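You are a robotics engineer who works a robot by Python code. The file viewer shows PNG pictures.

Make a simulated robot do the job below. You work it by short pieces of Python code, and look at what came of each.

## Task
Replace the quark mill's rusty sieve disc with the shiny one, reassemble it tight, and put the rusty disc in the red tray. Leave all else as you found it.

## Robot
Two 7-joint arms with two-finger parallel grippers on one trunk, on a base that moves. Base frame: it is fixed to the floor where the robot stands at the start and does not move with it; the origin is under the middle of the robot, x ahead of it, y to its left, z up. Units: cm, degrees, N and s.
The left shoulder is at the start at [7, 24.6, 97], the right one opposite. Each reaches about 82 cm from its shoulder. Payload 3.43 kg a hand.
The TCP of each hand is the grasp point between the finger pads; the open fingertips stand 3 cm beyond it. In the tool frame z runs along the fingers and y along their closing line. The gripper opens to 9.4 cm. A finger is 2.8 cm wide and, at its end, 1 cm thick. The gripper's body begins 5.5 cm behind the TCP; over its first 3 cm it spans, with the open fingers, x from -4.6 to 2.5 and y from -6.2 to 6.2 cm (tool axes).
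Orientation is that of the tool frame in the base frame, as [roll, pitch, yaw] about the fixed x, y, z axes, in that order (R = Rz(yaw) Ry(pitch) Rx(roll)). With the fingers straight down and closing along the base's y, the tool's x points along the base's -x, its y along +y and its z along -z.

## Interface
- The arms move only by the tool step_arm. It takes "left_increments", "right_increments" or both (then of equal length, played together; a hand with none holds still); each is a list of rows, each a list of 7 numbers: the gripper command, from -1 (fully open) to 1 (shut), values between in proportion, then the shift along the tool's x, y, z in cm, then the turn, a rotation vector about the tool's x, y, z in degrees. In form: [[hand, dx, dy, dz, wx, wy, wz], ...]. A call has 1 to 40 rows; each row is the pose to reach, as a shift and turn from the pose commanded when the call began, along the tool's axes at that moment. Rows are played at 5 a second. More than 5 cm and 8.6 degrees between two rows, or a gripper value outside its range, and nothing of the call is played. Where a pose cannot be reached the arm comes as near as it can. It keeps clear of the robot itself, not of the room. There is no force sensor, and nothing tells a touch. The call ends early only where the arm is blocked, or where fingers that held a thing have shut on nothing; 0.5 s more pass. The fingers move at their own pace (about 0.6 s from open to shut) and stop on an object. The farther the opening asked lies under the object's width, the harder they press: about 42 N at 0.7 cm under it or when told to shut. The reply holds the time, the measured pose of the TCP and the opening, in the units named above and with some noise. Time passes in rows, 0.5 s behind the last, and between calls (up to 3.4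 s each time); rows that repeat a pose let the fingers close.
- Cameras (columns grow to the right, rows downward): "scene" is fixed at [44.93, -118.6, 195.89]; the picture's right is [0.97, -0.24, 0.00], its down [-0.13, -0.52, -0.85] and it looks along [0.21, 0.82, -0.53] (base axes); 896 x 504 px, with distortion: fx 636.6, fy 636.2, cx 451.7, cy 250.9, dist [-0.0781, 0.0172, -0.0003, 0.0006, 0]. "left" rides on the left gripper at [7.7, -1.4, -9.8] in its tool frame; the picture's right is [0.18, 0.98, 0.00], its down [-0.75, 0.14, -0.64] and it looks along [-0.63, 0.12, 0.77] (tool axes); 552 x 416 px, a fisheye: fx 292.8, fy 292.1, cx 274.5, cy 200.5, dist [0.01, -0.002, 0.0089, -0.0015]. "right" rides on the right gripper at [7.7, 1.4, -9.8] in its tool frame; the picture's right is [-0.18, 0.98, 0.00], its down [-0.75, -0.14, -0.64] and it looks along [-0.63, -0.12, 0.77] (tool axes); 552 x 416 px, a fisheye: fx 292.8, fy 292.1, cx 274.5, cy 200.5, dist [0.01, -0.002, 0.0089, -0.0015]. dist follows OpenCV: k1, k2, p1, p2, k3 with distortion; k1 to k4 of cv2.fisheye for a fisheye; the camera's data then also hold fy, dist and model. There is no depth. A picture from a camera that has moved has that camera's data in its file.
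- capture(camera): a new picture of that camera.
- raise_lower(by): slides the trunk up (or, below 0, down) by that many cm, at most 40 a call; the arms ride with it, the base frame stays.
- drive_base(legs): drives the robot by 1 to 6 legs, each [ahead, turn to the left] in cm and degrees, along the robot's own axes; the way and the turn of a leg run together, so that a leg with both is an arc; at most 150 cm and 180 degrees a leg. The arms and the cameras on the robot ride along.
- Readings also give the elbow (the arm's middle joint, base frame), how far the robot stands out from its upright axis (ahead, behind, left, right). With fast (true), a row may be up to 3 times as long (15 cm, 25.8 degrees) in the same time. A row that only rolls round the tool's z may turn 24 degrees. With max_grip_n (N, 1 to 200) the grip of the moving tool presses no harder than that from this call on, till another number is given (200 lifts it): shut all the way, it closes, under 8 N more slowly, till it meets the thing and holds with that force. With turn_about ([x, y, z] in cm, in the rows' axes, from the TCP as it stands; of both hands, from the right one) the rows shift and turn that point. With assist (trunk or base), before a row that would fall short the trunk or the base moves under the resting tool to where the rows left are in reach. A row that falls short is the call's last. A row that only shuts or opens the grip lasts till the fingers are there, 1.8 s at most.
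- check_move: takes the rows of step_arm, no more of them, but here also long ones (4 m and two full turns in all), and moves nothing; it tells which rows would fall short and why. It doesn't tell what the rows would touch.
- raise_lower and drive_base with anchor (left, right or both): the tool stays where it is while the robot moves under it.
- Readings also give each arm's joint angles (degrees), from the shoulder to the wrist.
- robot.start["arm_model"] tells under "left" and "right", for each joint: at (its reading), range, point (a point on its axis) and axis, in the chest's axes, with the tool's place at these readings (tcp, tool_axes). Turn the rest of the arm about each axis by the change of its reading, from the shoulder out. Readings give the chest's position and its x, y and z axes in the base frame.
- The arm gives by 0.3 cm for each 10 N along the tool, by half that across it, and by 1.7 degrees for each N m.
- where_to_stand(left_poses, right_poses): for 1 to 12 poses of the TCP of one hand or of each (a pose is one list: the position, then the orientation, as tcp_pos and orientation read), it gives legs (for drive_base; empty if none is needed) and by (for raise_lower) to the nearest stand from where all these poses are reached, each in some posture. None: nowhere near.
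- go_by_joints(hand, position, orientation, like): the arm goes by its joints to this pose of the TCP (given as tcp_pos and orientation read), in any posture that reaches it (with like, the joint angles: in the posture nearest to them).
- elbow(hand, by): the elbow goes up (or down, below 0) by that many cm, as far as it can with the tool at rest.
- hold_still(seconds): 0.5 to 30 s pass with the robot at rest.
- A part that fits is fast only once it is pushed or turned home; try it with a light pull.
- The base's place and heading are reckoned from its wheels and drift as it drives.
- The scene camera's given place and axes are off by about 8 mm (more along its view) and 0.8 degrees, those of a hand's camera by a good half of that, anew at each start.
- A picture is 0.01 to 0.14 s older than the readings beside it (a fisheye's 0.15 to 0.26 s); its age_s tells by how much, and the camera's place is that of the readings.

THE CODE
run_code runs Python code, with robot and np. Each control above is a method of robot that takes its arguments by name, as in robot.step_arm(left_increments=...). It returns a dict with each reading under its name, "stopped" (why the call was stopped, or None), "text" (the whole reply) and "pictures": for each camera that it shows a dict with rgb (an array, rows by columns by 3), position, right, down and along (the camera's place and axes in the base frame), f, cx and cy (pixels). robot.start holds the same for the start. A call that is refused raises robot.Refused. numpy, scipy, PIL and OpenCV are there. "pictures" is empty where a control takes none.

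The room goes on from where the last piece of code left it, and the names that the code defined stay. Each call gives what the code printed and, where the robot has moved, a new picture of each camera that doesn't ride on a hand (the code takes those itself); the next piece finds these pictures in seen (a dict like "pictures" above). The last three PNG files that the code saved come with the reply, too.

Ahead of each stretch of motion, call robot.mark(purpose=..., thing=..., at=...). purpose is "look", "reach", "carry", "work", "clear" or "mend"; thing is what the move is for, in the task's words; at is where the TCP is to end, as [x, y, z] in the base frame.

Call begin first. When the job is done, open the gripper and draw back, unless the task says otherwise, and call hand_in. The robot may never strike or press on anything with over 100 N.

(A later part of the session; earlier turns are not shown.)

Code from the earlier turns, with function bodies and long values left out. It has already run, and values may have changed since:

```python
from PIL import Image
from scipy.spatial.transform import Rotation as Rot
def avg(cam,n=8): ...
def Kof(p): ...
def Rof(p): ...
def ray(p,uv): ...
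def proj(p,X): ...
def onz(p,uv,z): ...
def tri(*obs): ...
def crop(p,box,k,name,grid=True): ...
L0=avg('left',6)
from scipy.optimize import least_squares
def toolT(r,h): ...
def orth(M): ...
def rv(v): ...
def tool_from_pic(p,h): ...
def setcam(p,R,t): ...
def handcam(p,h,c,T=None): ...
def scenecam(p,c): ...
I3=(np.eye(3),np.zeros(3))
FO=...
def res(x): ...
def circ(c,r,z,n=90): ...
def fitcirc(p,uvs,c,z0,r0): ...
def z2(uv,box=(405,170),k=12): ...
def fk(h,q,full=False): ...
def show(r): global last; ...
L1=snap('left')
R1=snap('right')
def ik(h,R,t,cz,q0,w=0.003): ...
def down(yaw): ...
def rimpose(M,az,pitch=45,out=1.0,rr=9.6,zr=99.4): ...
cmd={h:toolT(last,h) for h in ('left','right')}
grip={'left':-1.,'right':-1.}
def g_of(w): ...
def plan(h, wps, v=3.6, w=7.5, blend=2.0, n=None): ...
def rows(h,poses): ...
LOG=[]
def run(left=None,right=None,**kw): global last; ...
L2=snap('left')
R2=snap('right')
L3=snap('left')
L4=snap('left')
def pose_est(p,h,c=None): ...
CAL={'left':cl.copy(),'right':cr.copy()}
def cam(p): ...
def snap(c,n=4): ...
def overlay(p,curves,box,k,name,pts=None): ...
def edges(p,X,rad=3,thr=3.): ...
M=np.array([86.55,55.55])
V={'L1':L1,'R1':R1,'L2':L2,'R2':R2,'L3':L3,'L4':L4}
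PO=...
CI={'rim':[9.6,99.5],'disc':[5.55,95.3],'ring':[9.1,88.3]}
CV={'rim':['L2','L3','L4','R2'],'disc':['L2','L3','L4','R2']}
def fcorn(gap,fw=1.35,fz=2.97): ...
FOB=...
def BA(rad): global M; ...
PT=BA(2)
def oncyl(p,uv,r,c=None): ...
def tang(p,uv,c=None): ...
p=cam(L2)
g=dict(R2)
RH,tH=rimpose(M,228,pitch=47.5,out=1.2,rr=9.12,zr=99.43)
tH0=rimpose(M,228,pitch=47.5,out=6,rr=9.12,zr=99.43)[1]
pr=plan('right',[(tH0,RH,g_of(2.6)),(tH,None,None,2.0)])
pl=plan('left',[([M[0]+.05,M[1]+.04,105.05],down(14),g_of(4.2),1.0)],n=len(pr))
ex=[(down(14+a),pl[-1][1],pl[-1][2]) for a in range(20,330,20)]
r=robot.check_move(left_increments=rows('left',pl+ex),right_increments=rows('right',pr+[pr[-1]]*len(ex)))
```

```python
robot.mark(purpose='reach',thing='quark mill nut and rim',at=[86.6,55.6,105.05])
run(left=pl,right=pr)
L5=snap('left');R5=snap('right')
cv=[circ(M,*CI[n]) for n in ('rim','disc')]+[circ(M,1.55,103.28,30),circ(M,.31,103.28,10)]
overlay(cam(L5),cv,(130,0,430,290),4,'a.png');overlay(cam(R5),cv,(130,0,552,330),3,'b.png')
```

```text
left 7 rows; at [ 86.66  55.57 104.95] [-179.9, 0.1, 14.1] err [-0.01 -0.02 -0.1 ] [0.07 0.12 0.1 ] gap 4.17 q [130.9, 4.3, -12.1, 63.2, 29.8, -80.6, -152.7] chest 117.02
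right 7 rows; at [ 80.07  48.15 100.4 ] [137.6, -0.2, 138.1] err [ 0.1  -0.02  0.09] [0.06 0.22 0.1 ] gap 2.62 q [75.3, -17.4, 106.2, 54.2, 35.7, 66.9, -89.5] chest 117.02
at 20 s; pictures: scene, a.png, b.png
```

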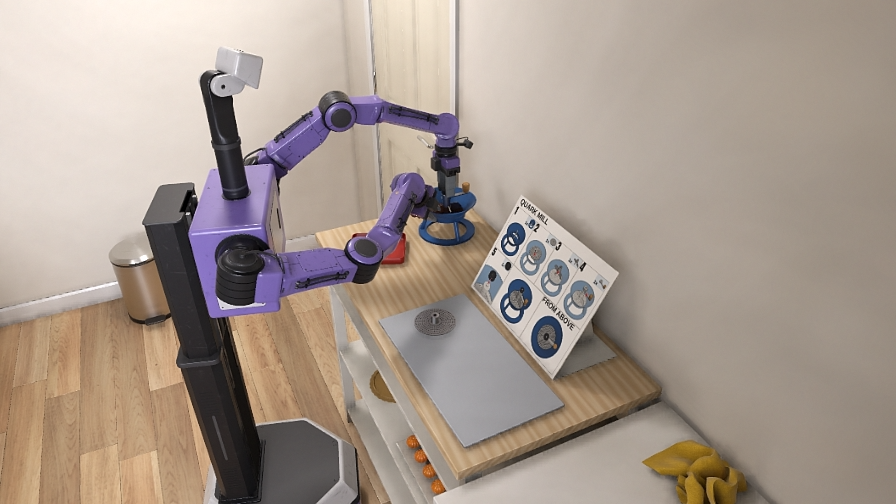

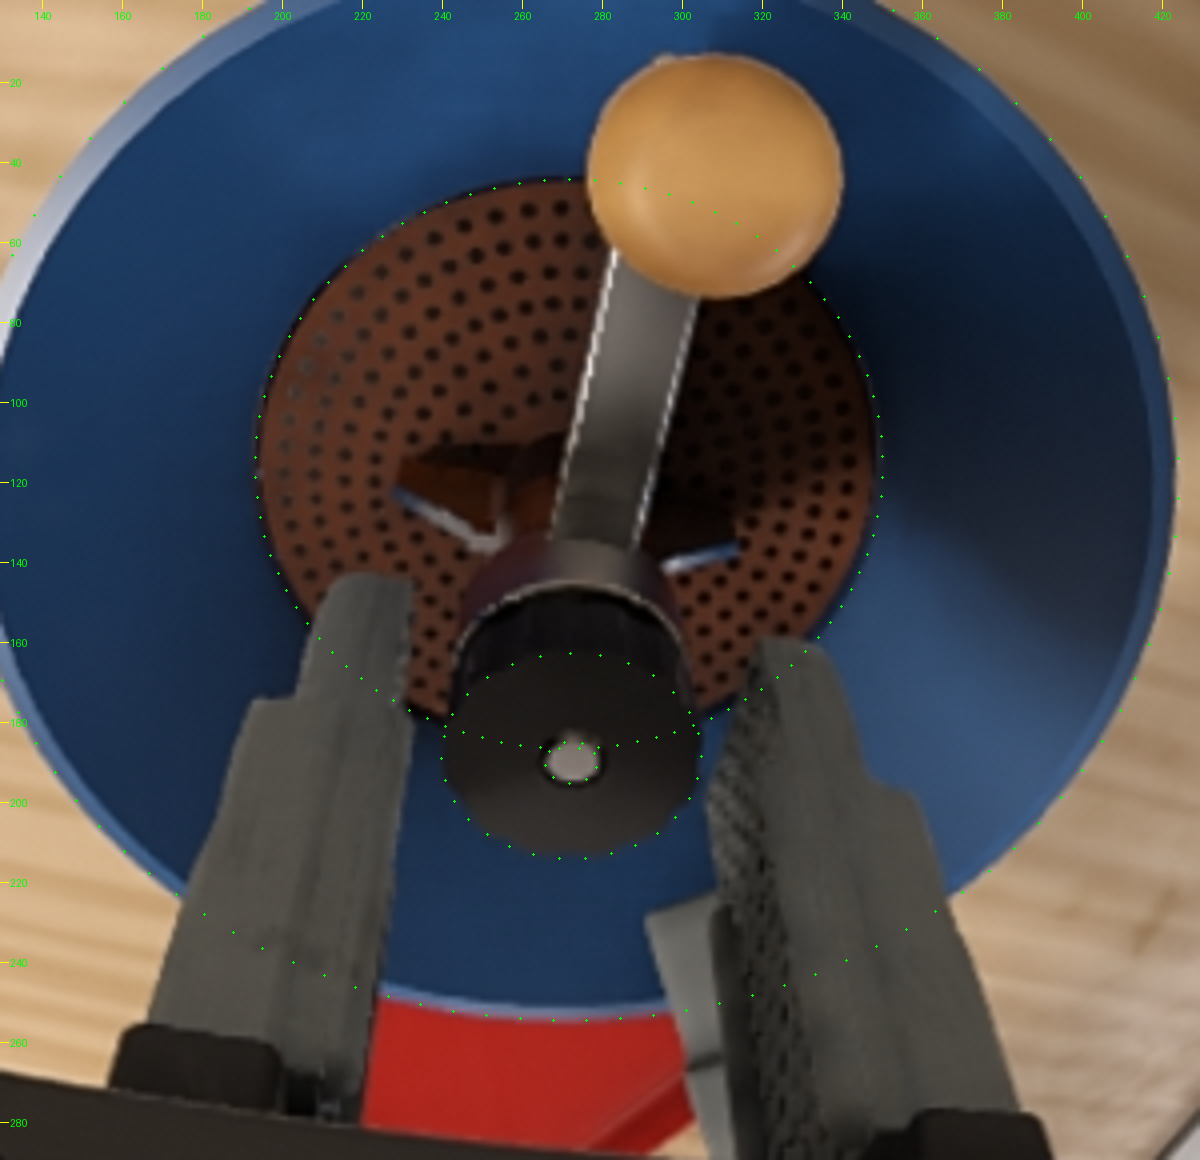

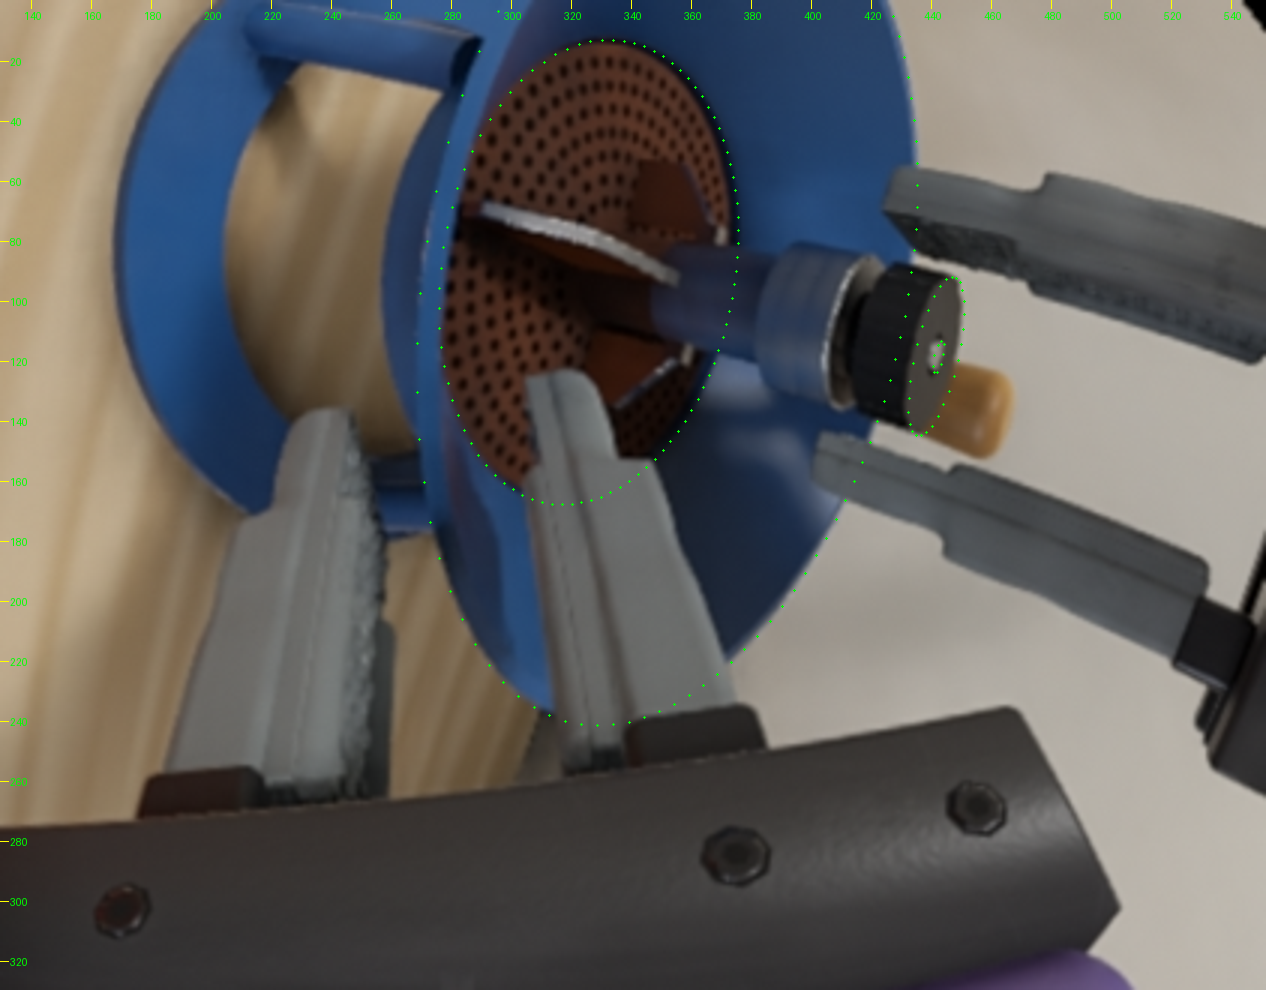

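```python
def ccam(p): return handcam(p,p['h'],CAL[p['h']],p['cmd'])
def millfit(p,sp=None,use=('rim','disc'),tilt=False,c=None):
    c=ccam(p) if c is None else c;x=np.zeros(5);o=np.r_[M,99.43]
    def cm(x):
        R=rv([x[3],x[4],0]) if tilt else np.eye(3)
        return setcam(c,R.T@Rof(c),o+R.T@(c['position']-x[:3]-o))
    for rad in (4,2):
        E={n:edges(cm(x),circ(M,*CI[n],150),rad) for n in use}
        def res(x):
            q=cm(x);r=[(np.linalg.norm(onz(q,e,CI[n][1])[:,:2]-M,axis=1)-CI[n][0]) for n,e in E.items()]+[x[3:]*1e-3]
            if sp is not None: r+=[onz(q,sp,103.28)[:2]-M]*10
            return np.concatenate(r)
        f=least_squares(res,x,loss='cauchy',f_scale=.04);x=f.x
    return x,round(float(np.median(abs(f.fun))),3)
print(millfit(L5,(272.5,189.5)),onz(ccam(L5),(272.5,189.5),103.28),cmd['left'][1],millfit(R5),millfit(L5,(272.5,189.5),tilt=True))
def hold(h,g,n=1): return [(cmd[h][0],cmd[h][1],g)]*n
robot.mark(purpose='reach',thing='quark mill rim',at=list(map(float,tH)))
run(right=hold('right',1),max_grip_n=22)
L6=snap('left');R6=snap('right')
print(millfit(L6),millfit(L6,tilt=True),millfit(R6))
overlay(ccam(L6),cv,(130,0,430,290),4,'a.png');overlay(ccam(R6),cv,(130,0,552,330),3,'b.png')
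```

```text
(array([-0.03,  0.01,  0.05,  0.  ,  0.  ]), 0.019) [ 86.6   55.53 103.28] [ 86.67  55.59 105.05] (array([ 0.01,  0.01, -0.1 ,  0.  ,  0.  ]), 0.041) (array([-0.01,  0.  ,  0.04,  0.18,  0.31]), 0.013)
right 1 rows; at [ 80.06  48.1  100.42] [137.9, -0.2, 138.3] err [ 0.09 -0.07  0.11] [-0.16  0.42  0.3 ] gap 0.42 q [75.5, -17.4, 106.0, 54.1, 35.9, 67.3, -89.7] chest 117.08
(array([ 0. , -0. ,  0.1,  0. ,  0. ]), 0.015) (array([ 0.01, -0.02,  0.1 ,  0.19,  0.08]), 0.014) (array([ 0.03, -0.04, -0.02,  0.  ,  0.  ]), 0.055)
at 23 s; pictures: scene, a.png, b.png
```

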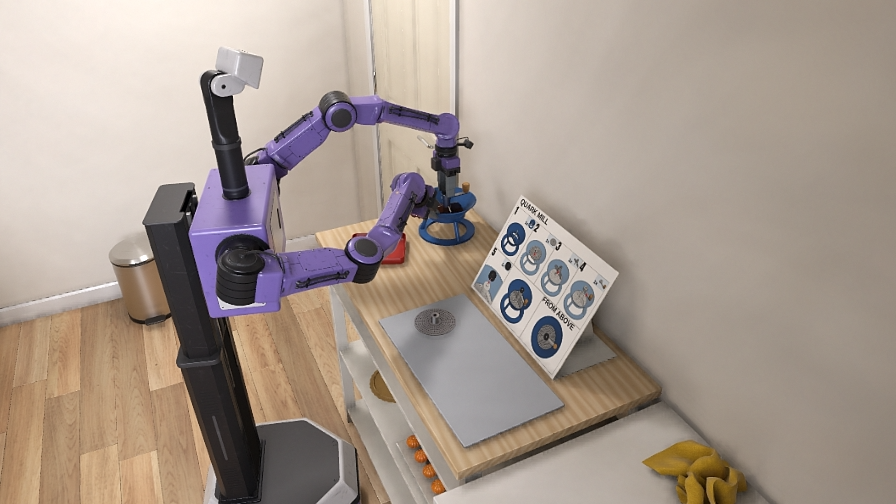

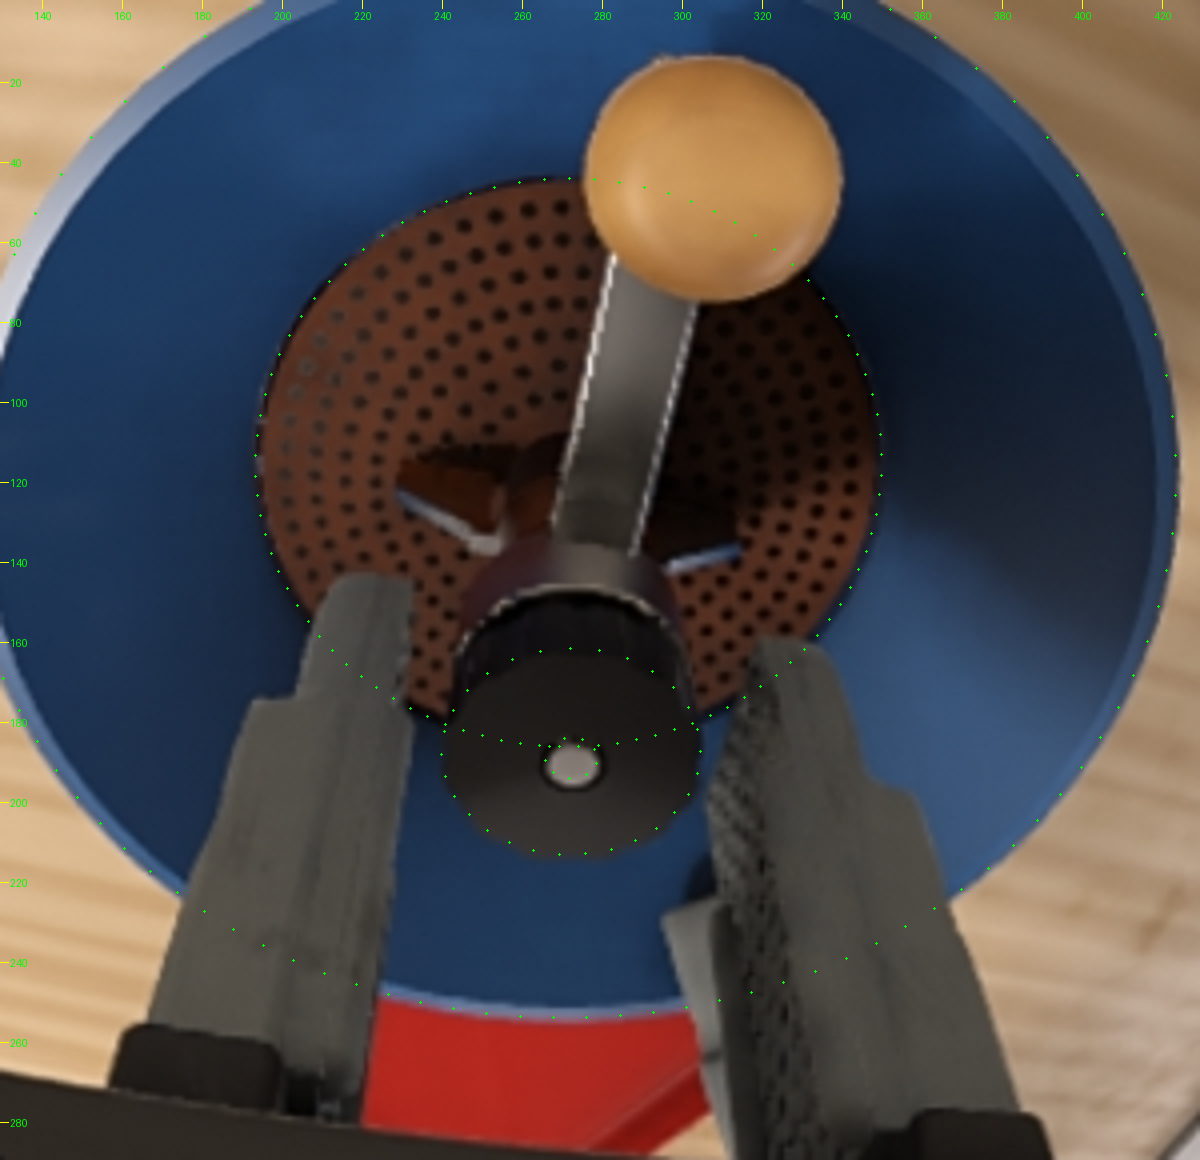

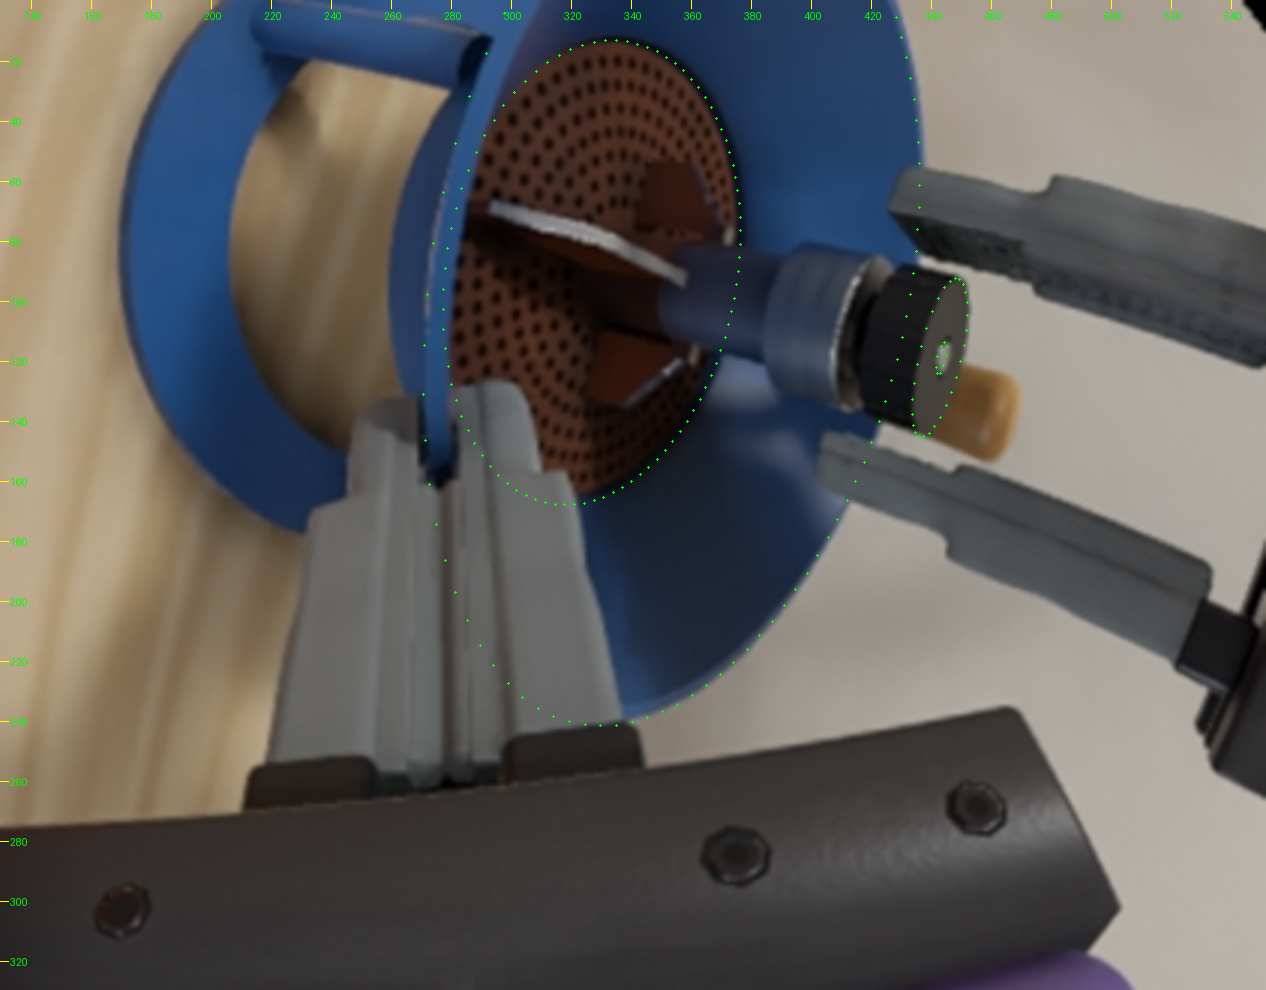

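```python
A=np.array([86.61,55.54])
def at(z,c=None): return np.r_[A if c is None else c,z]
def turn(y0,y1,z0,z1,g=1,step=15,c=None):
    n=int(np.ceil(abs(y1-y0)/step))+1
    w=np.ones(n);w[0]=w[-1]=.5;s=np.cumsum(w)/w.sum()
    return [(down(y0+(y1-y0)*k),at(z0+(z1-z0)*k,c),g) for k in s]
robot.mark(purpose='work',thing='quark mill nut',at=[86.6,55.5,105.1])
run(left=[(down(14),at(105.05),grip['left']),(down(14),at(105.05),1)],max_grip_n=200)
L7=snap('left');R7=snap('right')
run(left=turn(14,104,105.05,105.1,step=10))
L8=snap('left');R8=snap('right')
def gam(p,g=.6):
    q=dict(p);q['rgb']=(255*(p['rgb']/255.)**g).astype(np.uint8);return q
def side(ps,box,k,name):
    ims=[crop(gam(p),box,k,name) for p in ps];W=Image.new('RGB',(sum(i.width for i in ims),ims[0].height));x=0
    for i in ims: W.paste(i,(x,0));x+=i.width
    W.save(name)
side([L7,L8],(190,90,350,250),5,'a.png');side([R7,R8],(340,40,500,200),5,'b.png');crop(L8,(0,0,552,416),2,'c.png')
print(millfit(L7),millfit(L8),millfit(R7),millfit(R8))
```

```text
left 2 rows; at [ 86.65  55.54 104.96] [180.0, 0.1, 14.1] err [ 0.04  0.   -0.09] [-0.02  0.1   0.1 ] gap 3.07 q [131.2, 4.2, -12.0, 63.5, 29.8, -80.5, -152.7] chest 117.07
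left 10 rows; at [ 86.61  55.55 104.96] [179.8, 0.2, 104.1] err [ 0.    0.01 -0.14] [-0.15 -0.24  0.1 ] gap 3.07 q [128.4, -4.5, -25.6, 63.5, 48.0, -83.1, -70.0] chest 117.0
(array([-0.  ,  0.01,  0.07,  0.  ,  0.  ]), 0.014) (array([-0.02, -0.02,  0.09,  0.  ,  0.  ]), 0.026) (array([ 0.02, -0.05, -0.02,  0.  ,  0.  ]), 0.041) (array([ 0.02, -0.05, -0.02,  0.  ,  0.  ]), 0.044)
at 26 s; pictures: scene, a.png, b.png, c.png
```

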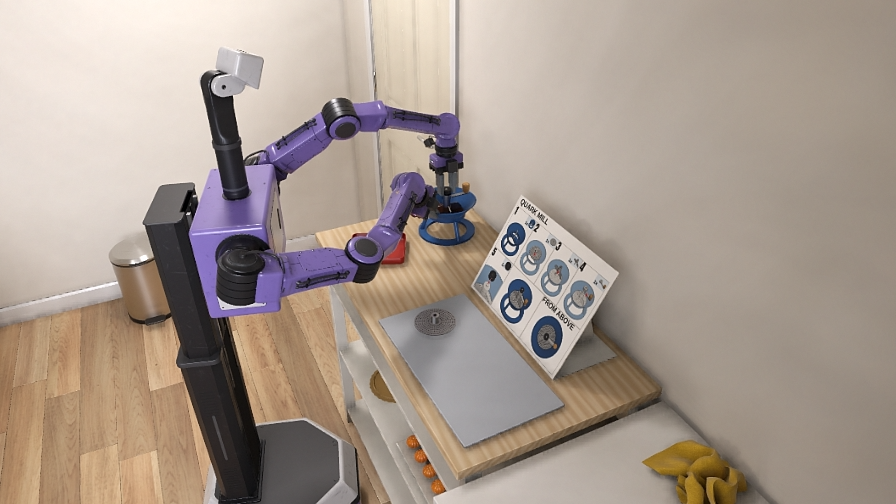

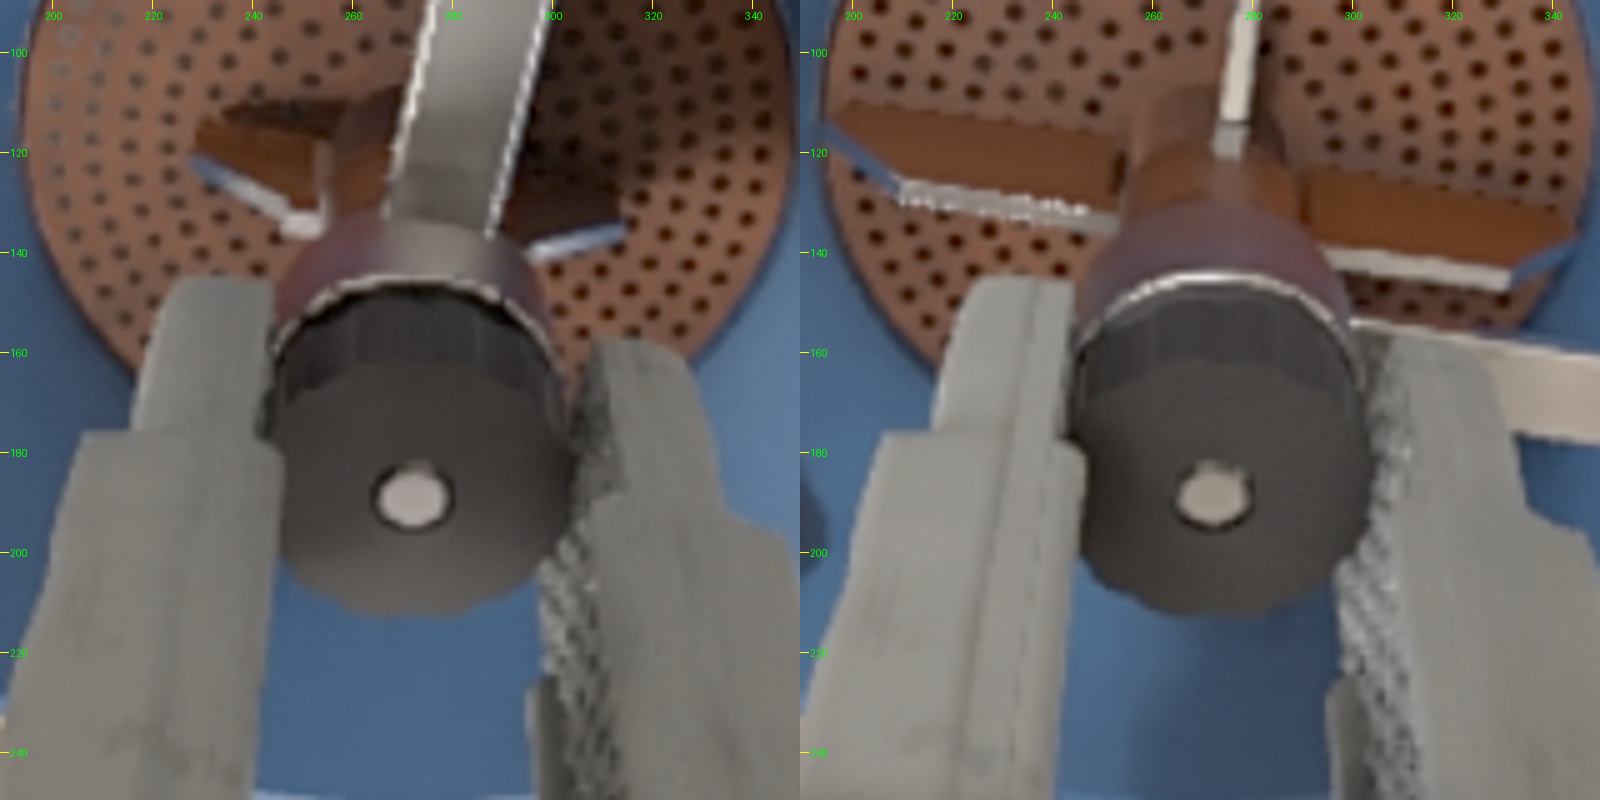

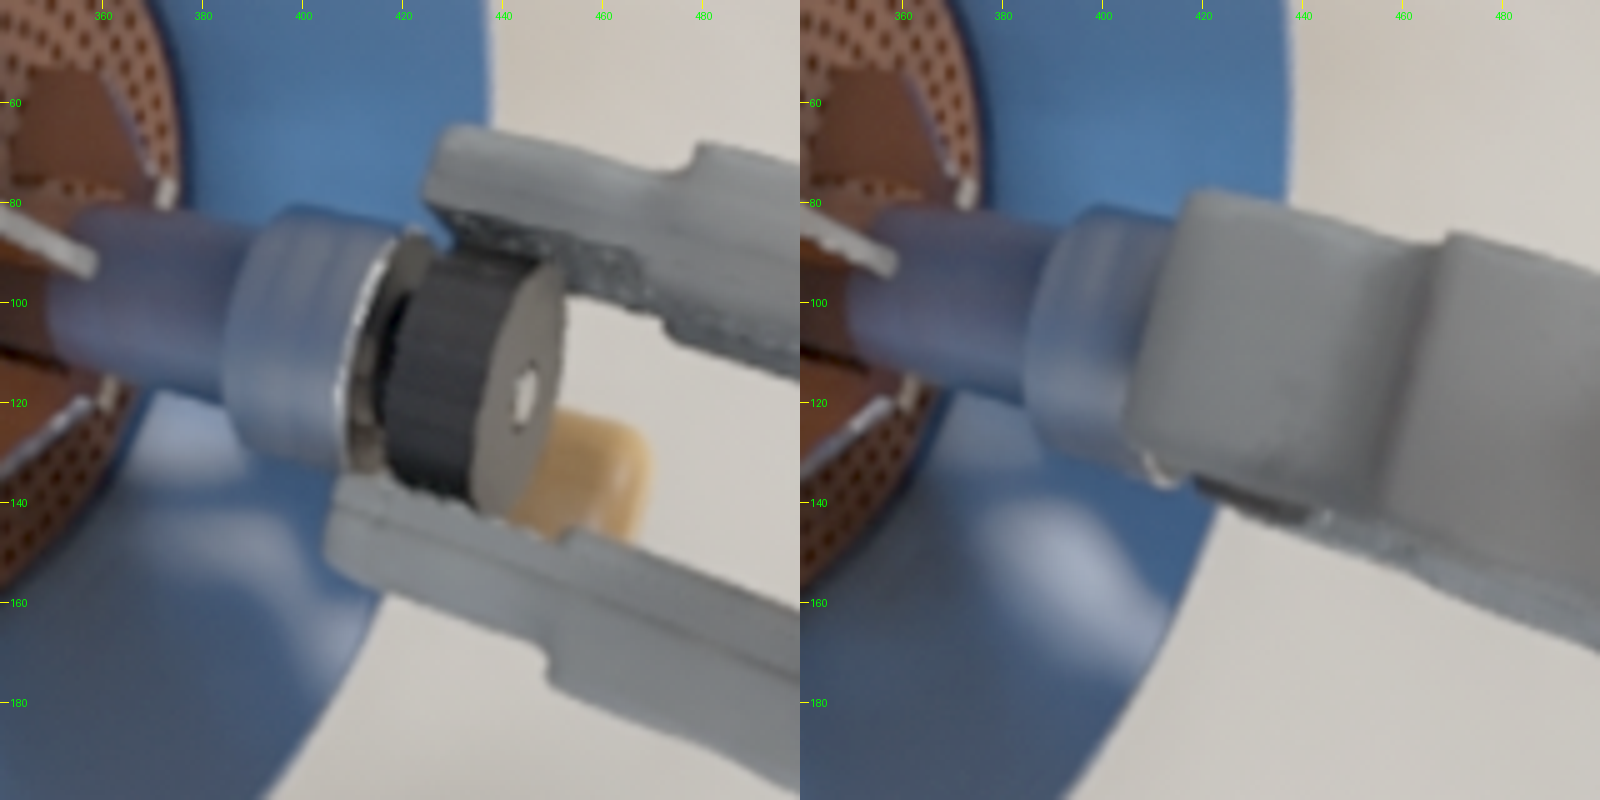

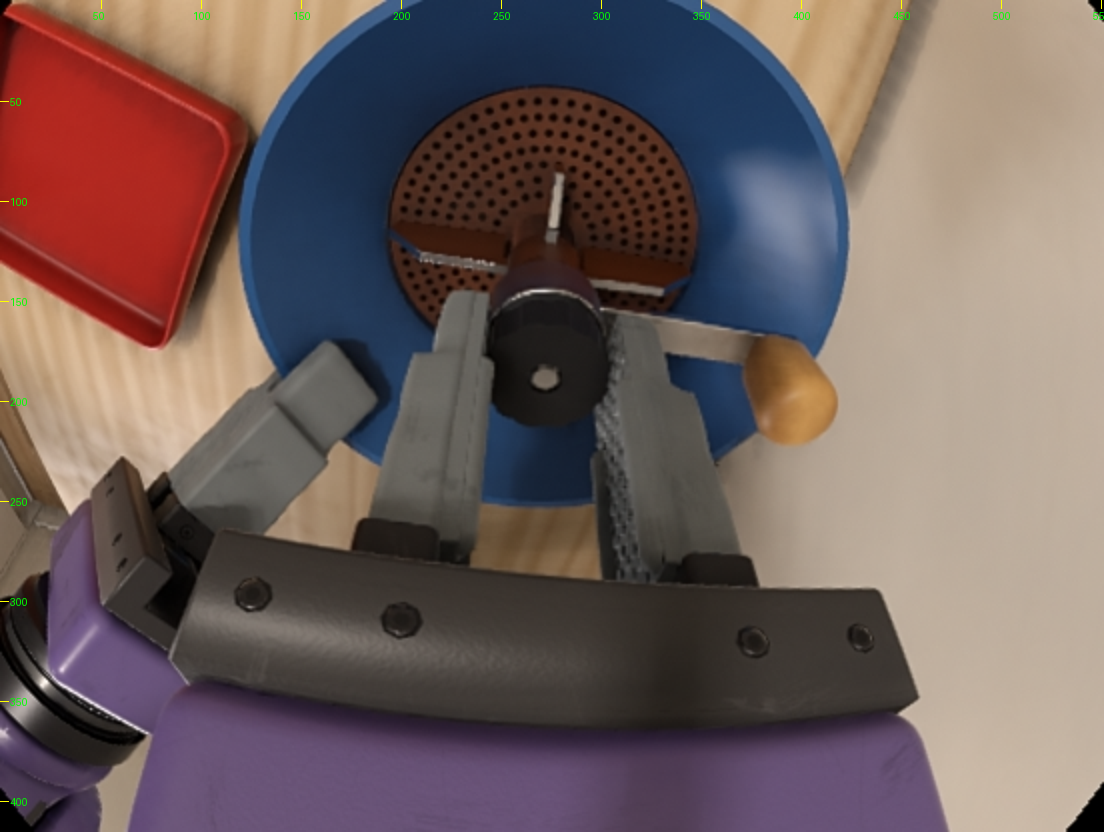

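```python
run(left=turn(104,194,105.1,105.17,step=15))
L9=snap('left');R9=snap('right')
side([L7,L9],(190,90,350,250),5,'a.png');side([R7,R9],(380,60,480,160),8,'b.png');crop(L9,(0,0,552,416),2,'c.png')
print(millfit(L9),millfit(R9))
```

```text
left 7 rows; at [ 86.63  55.59 104.99] [180.0, 0.2, -166.1] err [ 0.02  0.05 -0.18] [ 0.05 -0.19 -0.1 ] gap 3.07 q [125.2, -10.1, -35.4, 63.8, 60.6, -86.3, 16.1] chest 117.02
(array([-0.02, -0.04,  0.12,  0.  ,  0.  ]), 0.025) (array([ 0.02, -0.04, -0.02,  0.  ,  0.  ]), 0.039)
at 28 s; pictures: scene, a.png, b.png, c.png
```

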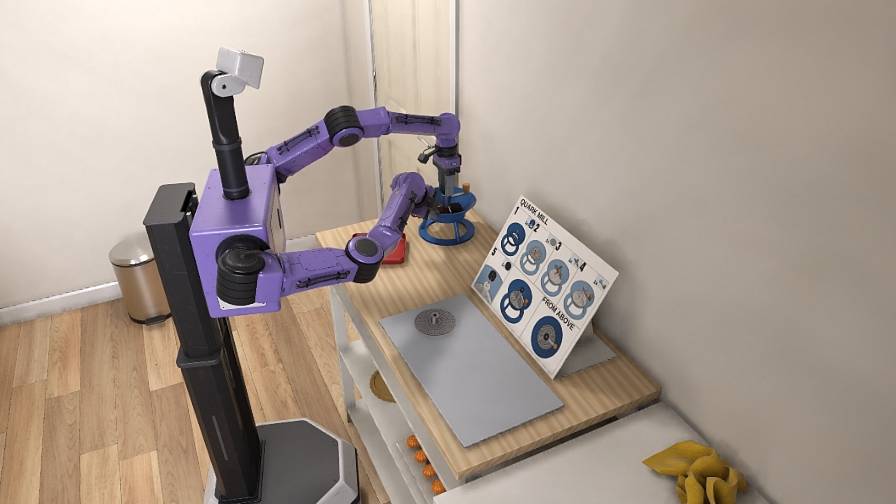

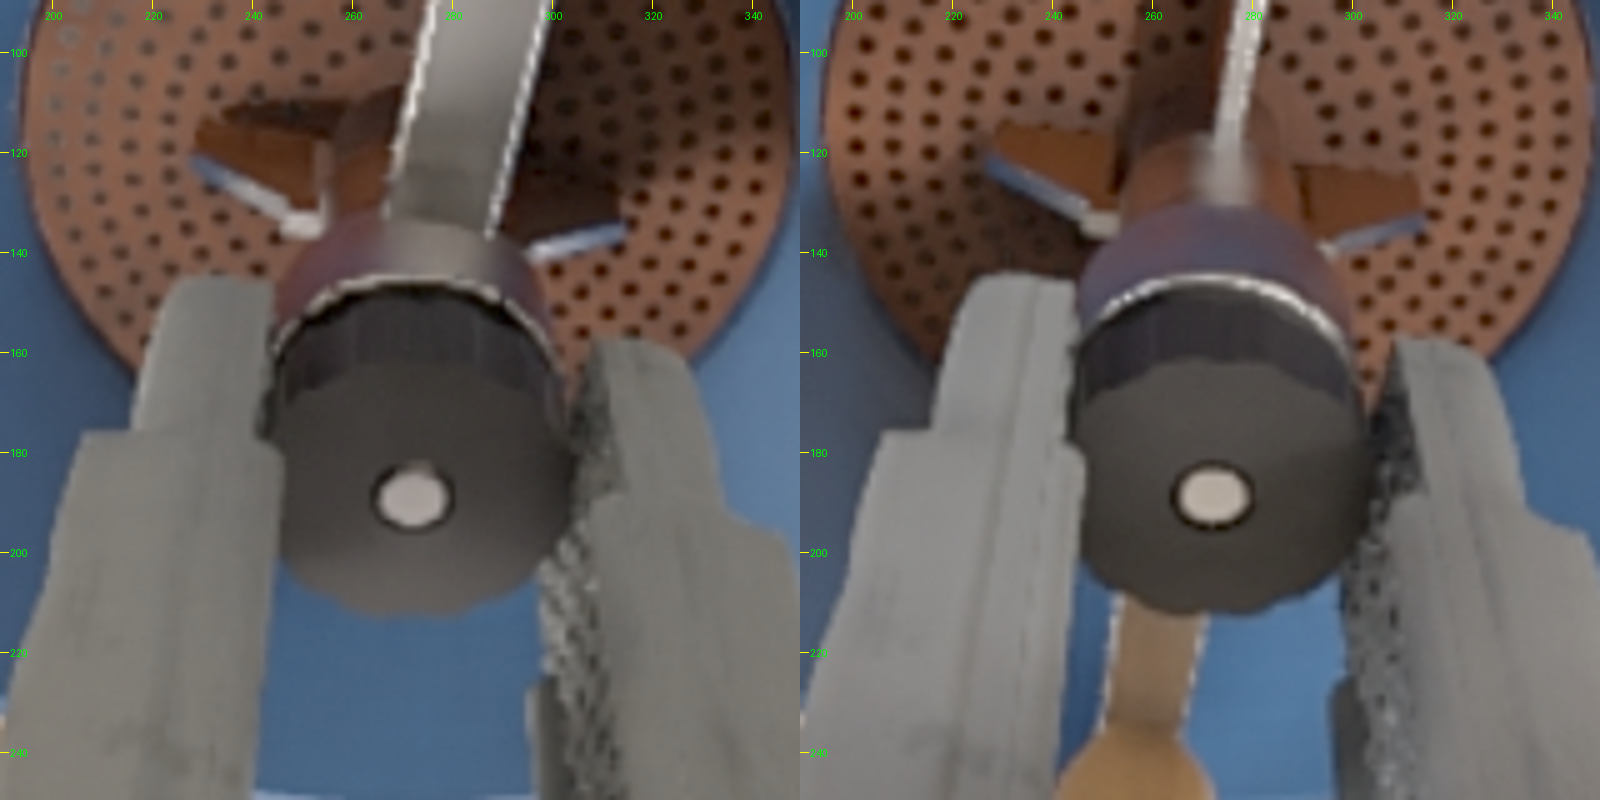

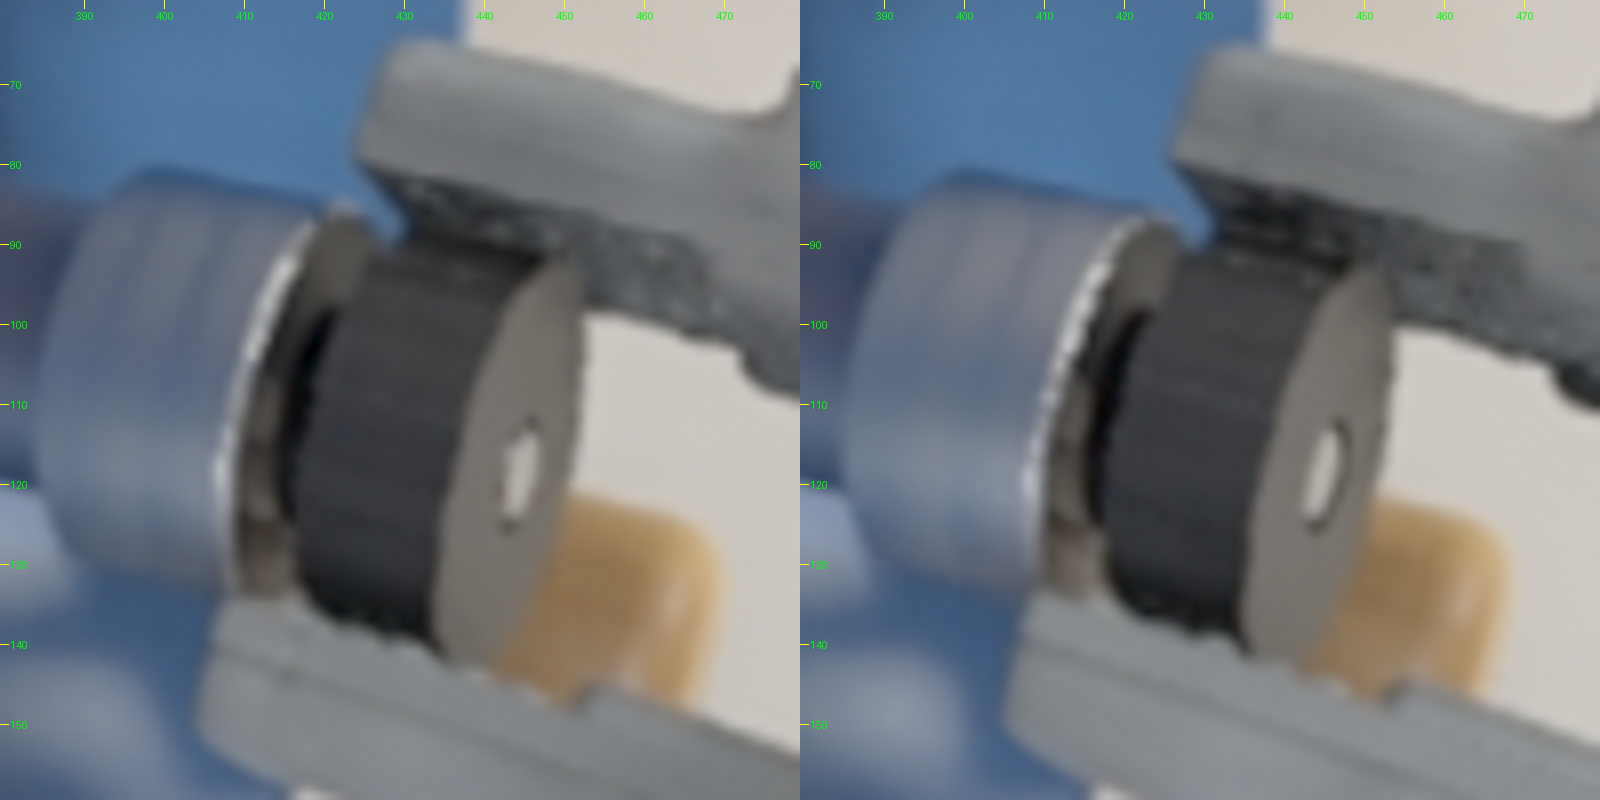

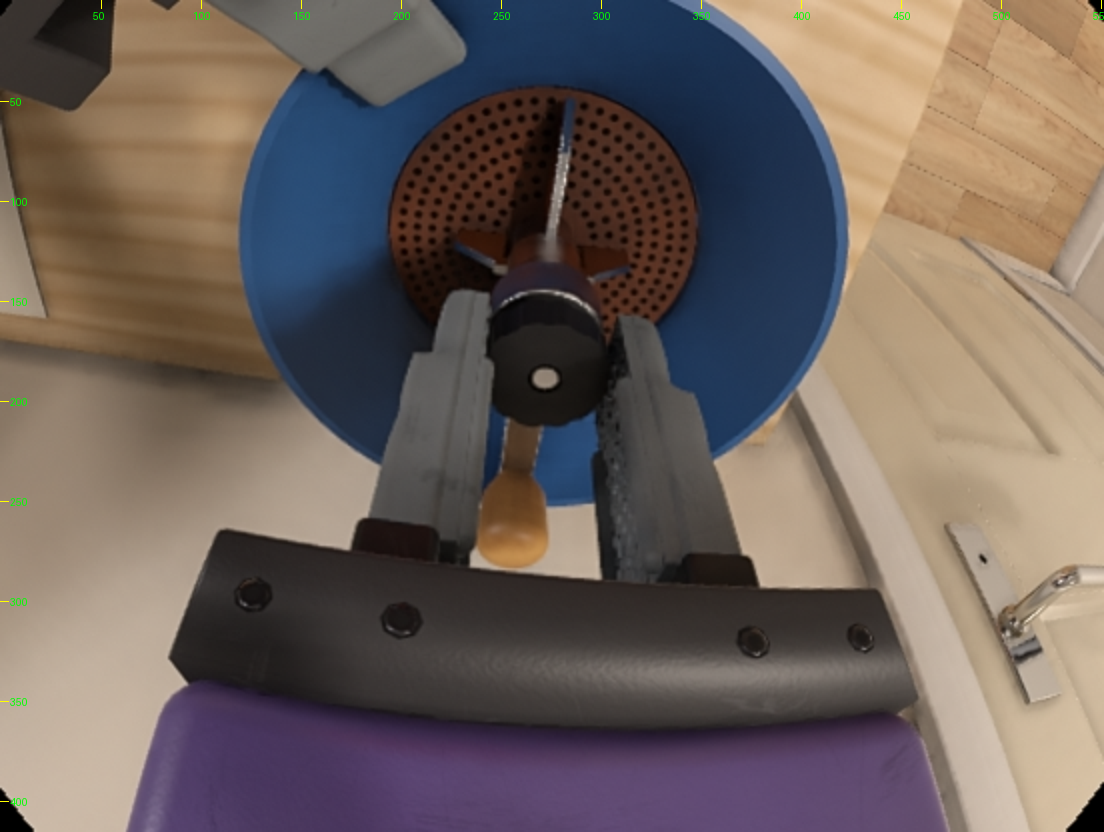

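```python
pl=turn(194,344,105.17,105.35,step=18)
print(robot.check_move(left_increments=rows('left',pl))['text'])
run(left=pl)
L10=snap('left');R10=snap('right')
side([L7,L10],(190,90,350,250),5,'a.png');side([R7,R10],(380,60,480,160),8,'b.png')
print(millfit(L10),millfit(R10))
```

```text
every row is in reach
left 10 rows; at [ 86.59  55.65 105.04] [180.0, 0.2, -15.6] err [-0.02  0.11 -0.31] [0.05 0.19 0.4 ] gap 3.07 q [120.6, -15.0, -46.3, 63.3, 74.3, -92.0, 164.3] chest 116.96
(array([ 0.03, -0.01,  0.26,  0.  ,  0.  ]), 0.031) (array([ 0.02, -0.04, -0.02,  0.  ,  0.  ]), 0.034)
at 30 s; pictures: scene, a.png, b.png
```

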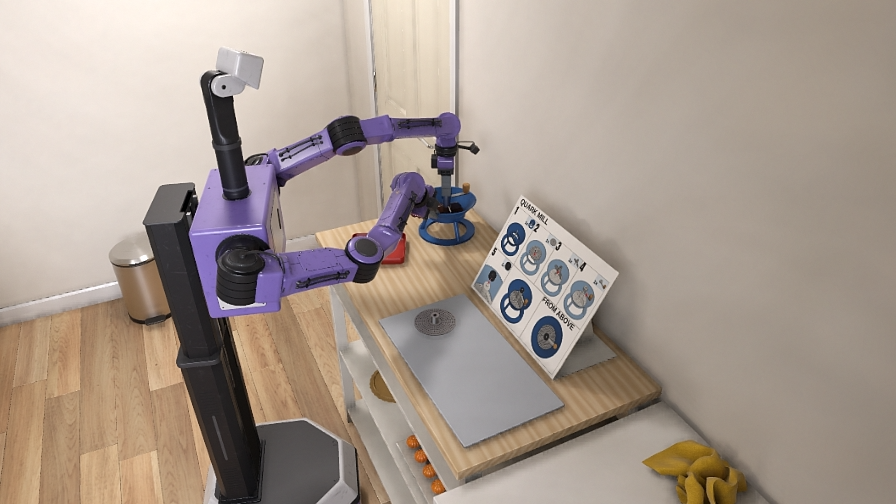

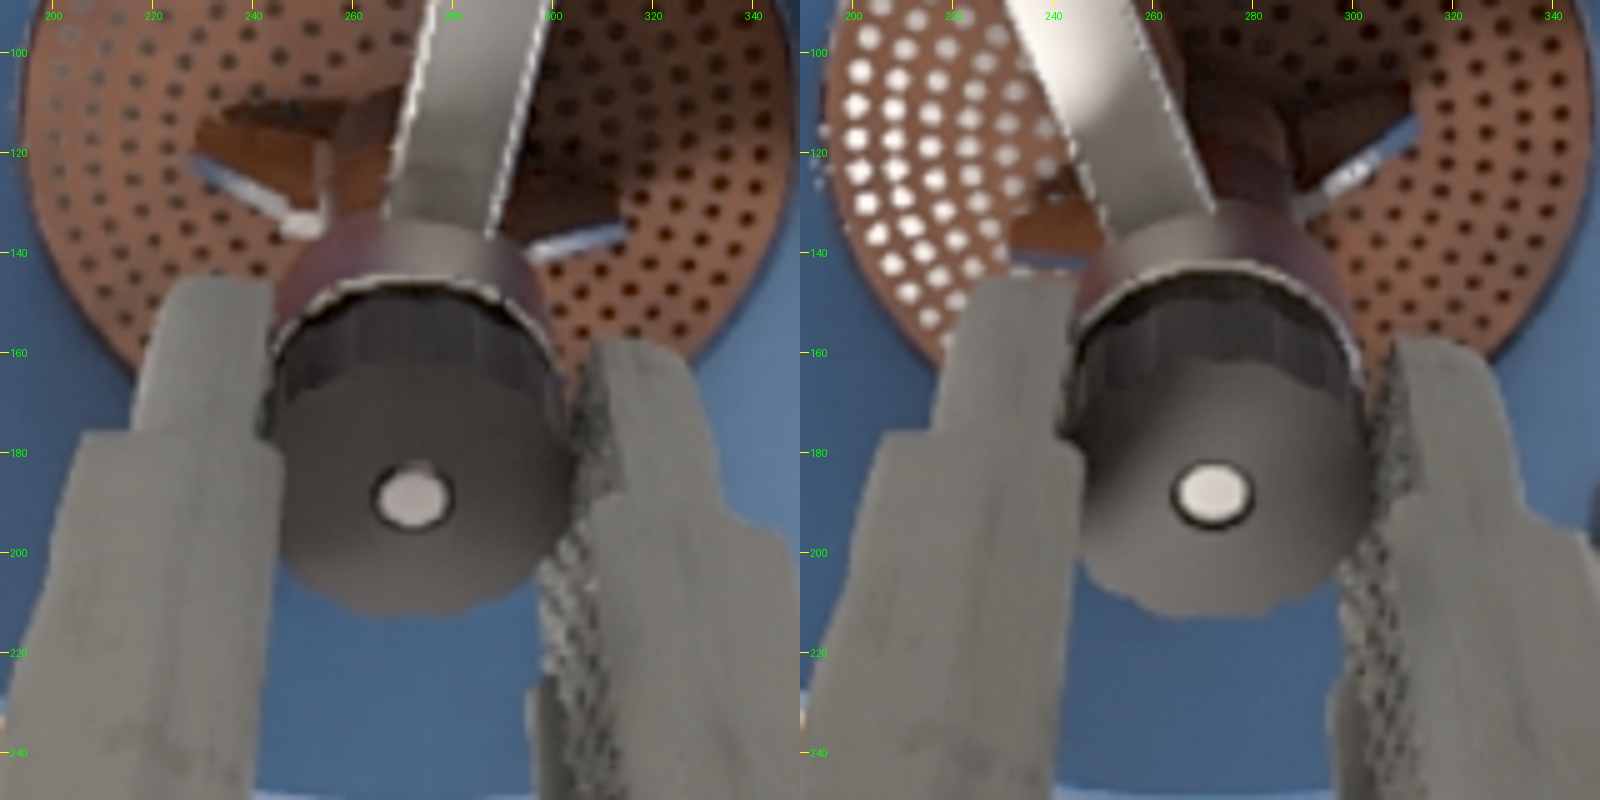

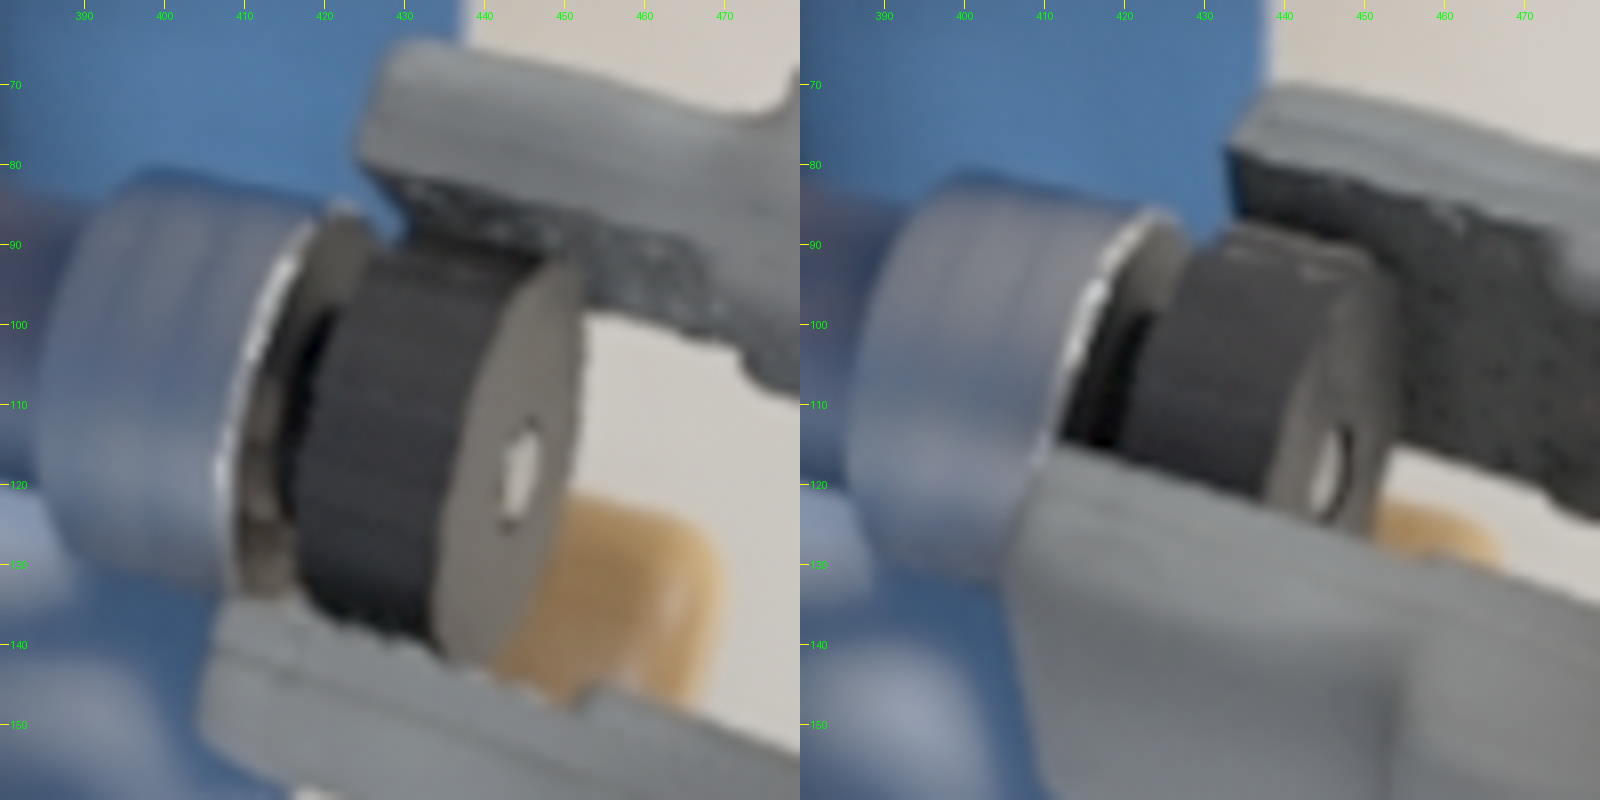

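```python
GO=g_of(4.1)
def unscrew(z0,z1):
    zc=cmd['left'][1][2]
    pl=hold('left',GO)+turn(344,14,zc,z0,GO,step=22)
    pl+=[pl[-1],(pl[-1][0],pl[-1][1],1)]+turn(14,344,z0,z1,1,step=20)
    run(left=pl)
robot.mark(purpose='work',thing='quark mill nut',at=[86.6,55.5,105.5])
unscrew(105.17,105.5)
L11=snap('left');R11=snap('right')
side([L10,L11],(190,90,350,250),5,'a.png');side([R10,R11],(380,60,480,160),8,'b.png')
print(millfit(L11),millfit(R11))
```

```text
left 37 rows; at [ 86.57  55.58 105.18] [179.8, 0.1, -15.8] err [-0.04  0.04 -0.32] [-0.16  0.15  0.2 ] gap 3.07 q [120.8, -14.9, -46.1, 63.3, 74.2, -92.1, 164.3] chest 117.04
(array([ 0.07, -0.  ,  0.25,  0.  ,  0.  ]), 0.028) (array([ 0.02, -0.03, -0.02,  0.  ,  0.  ]), 0.037)
at 38 s; pictures: scene, a.png, b.png
```

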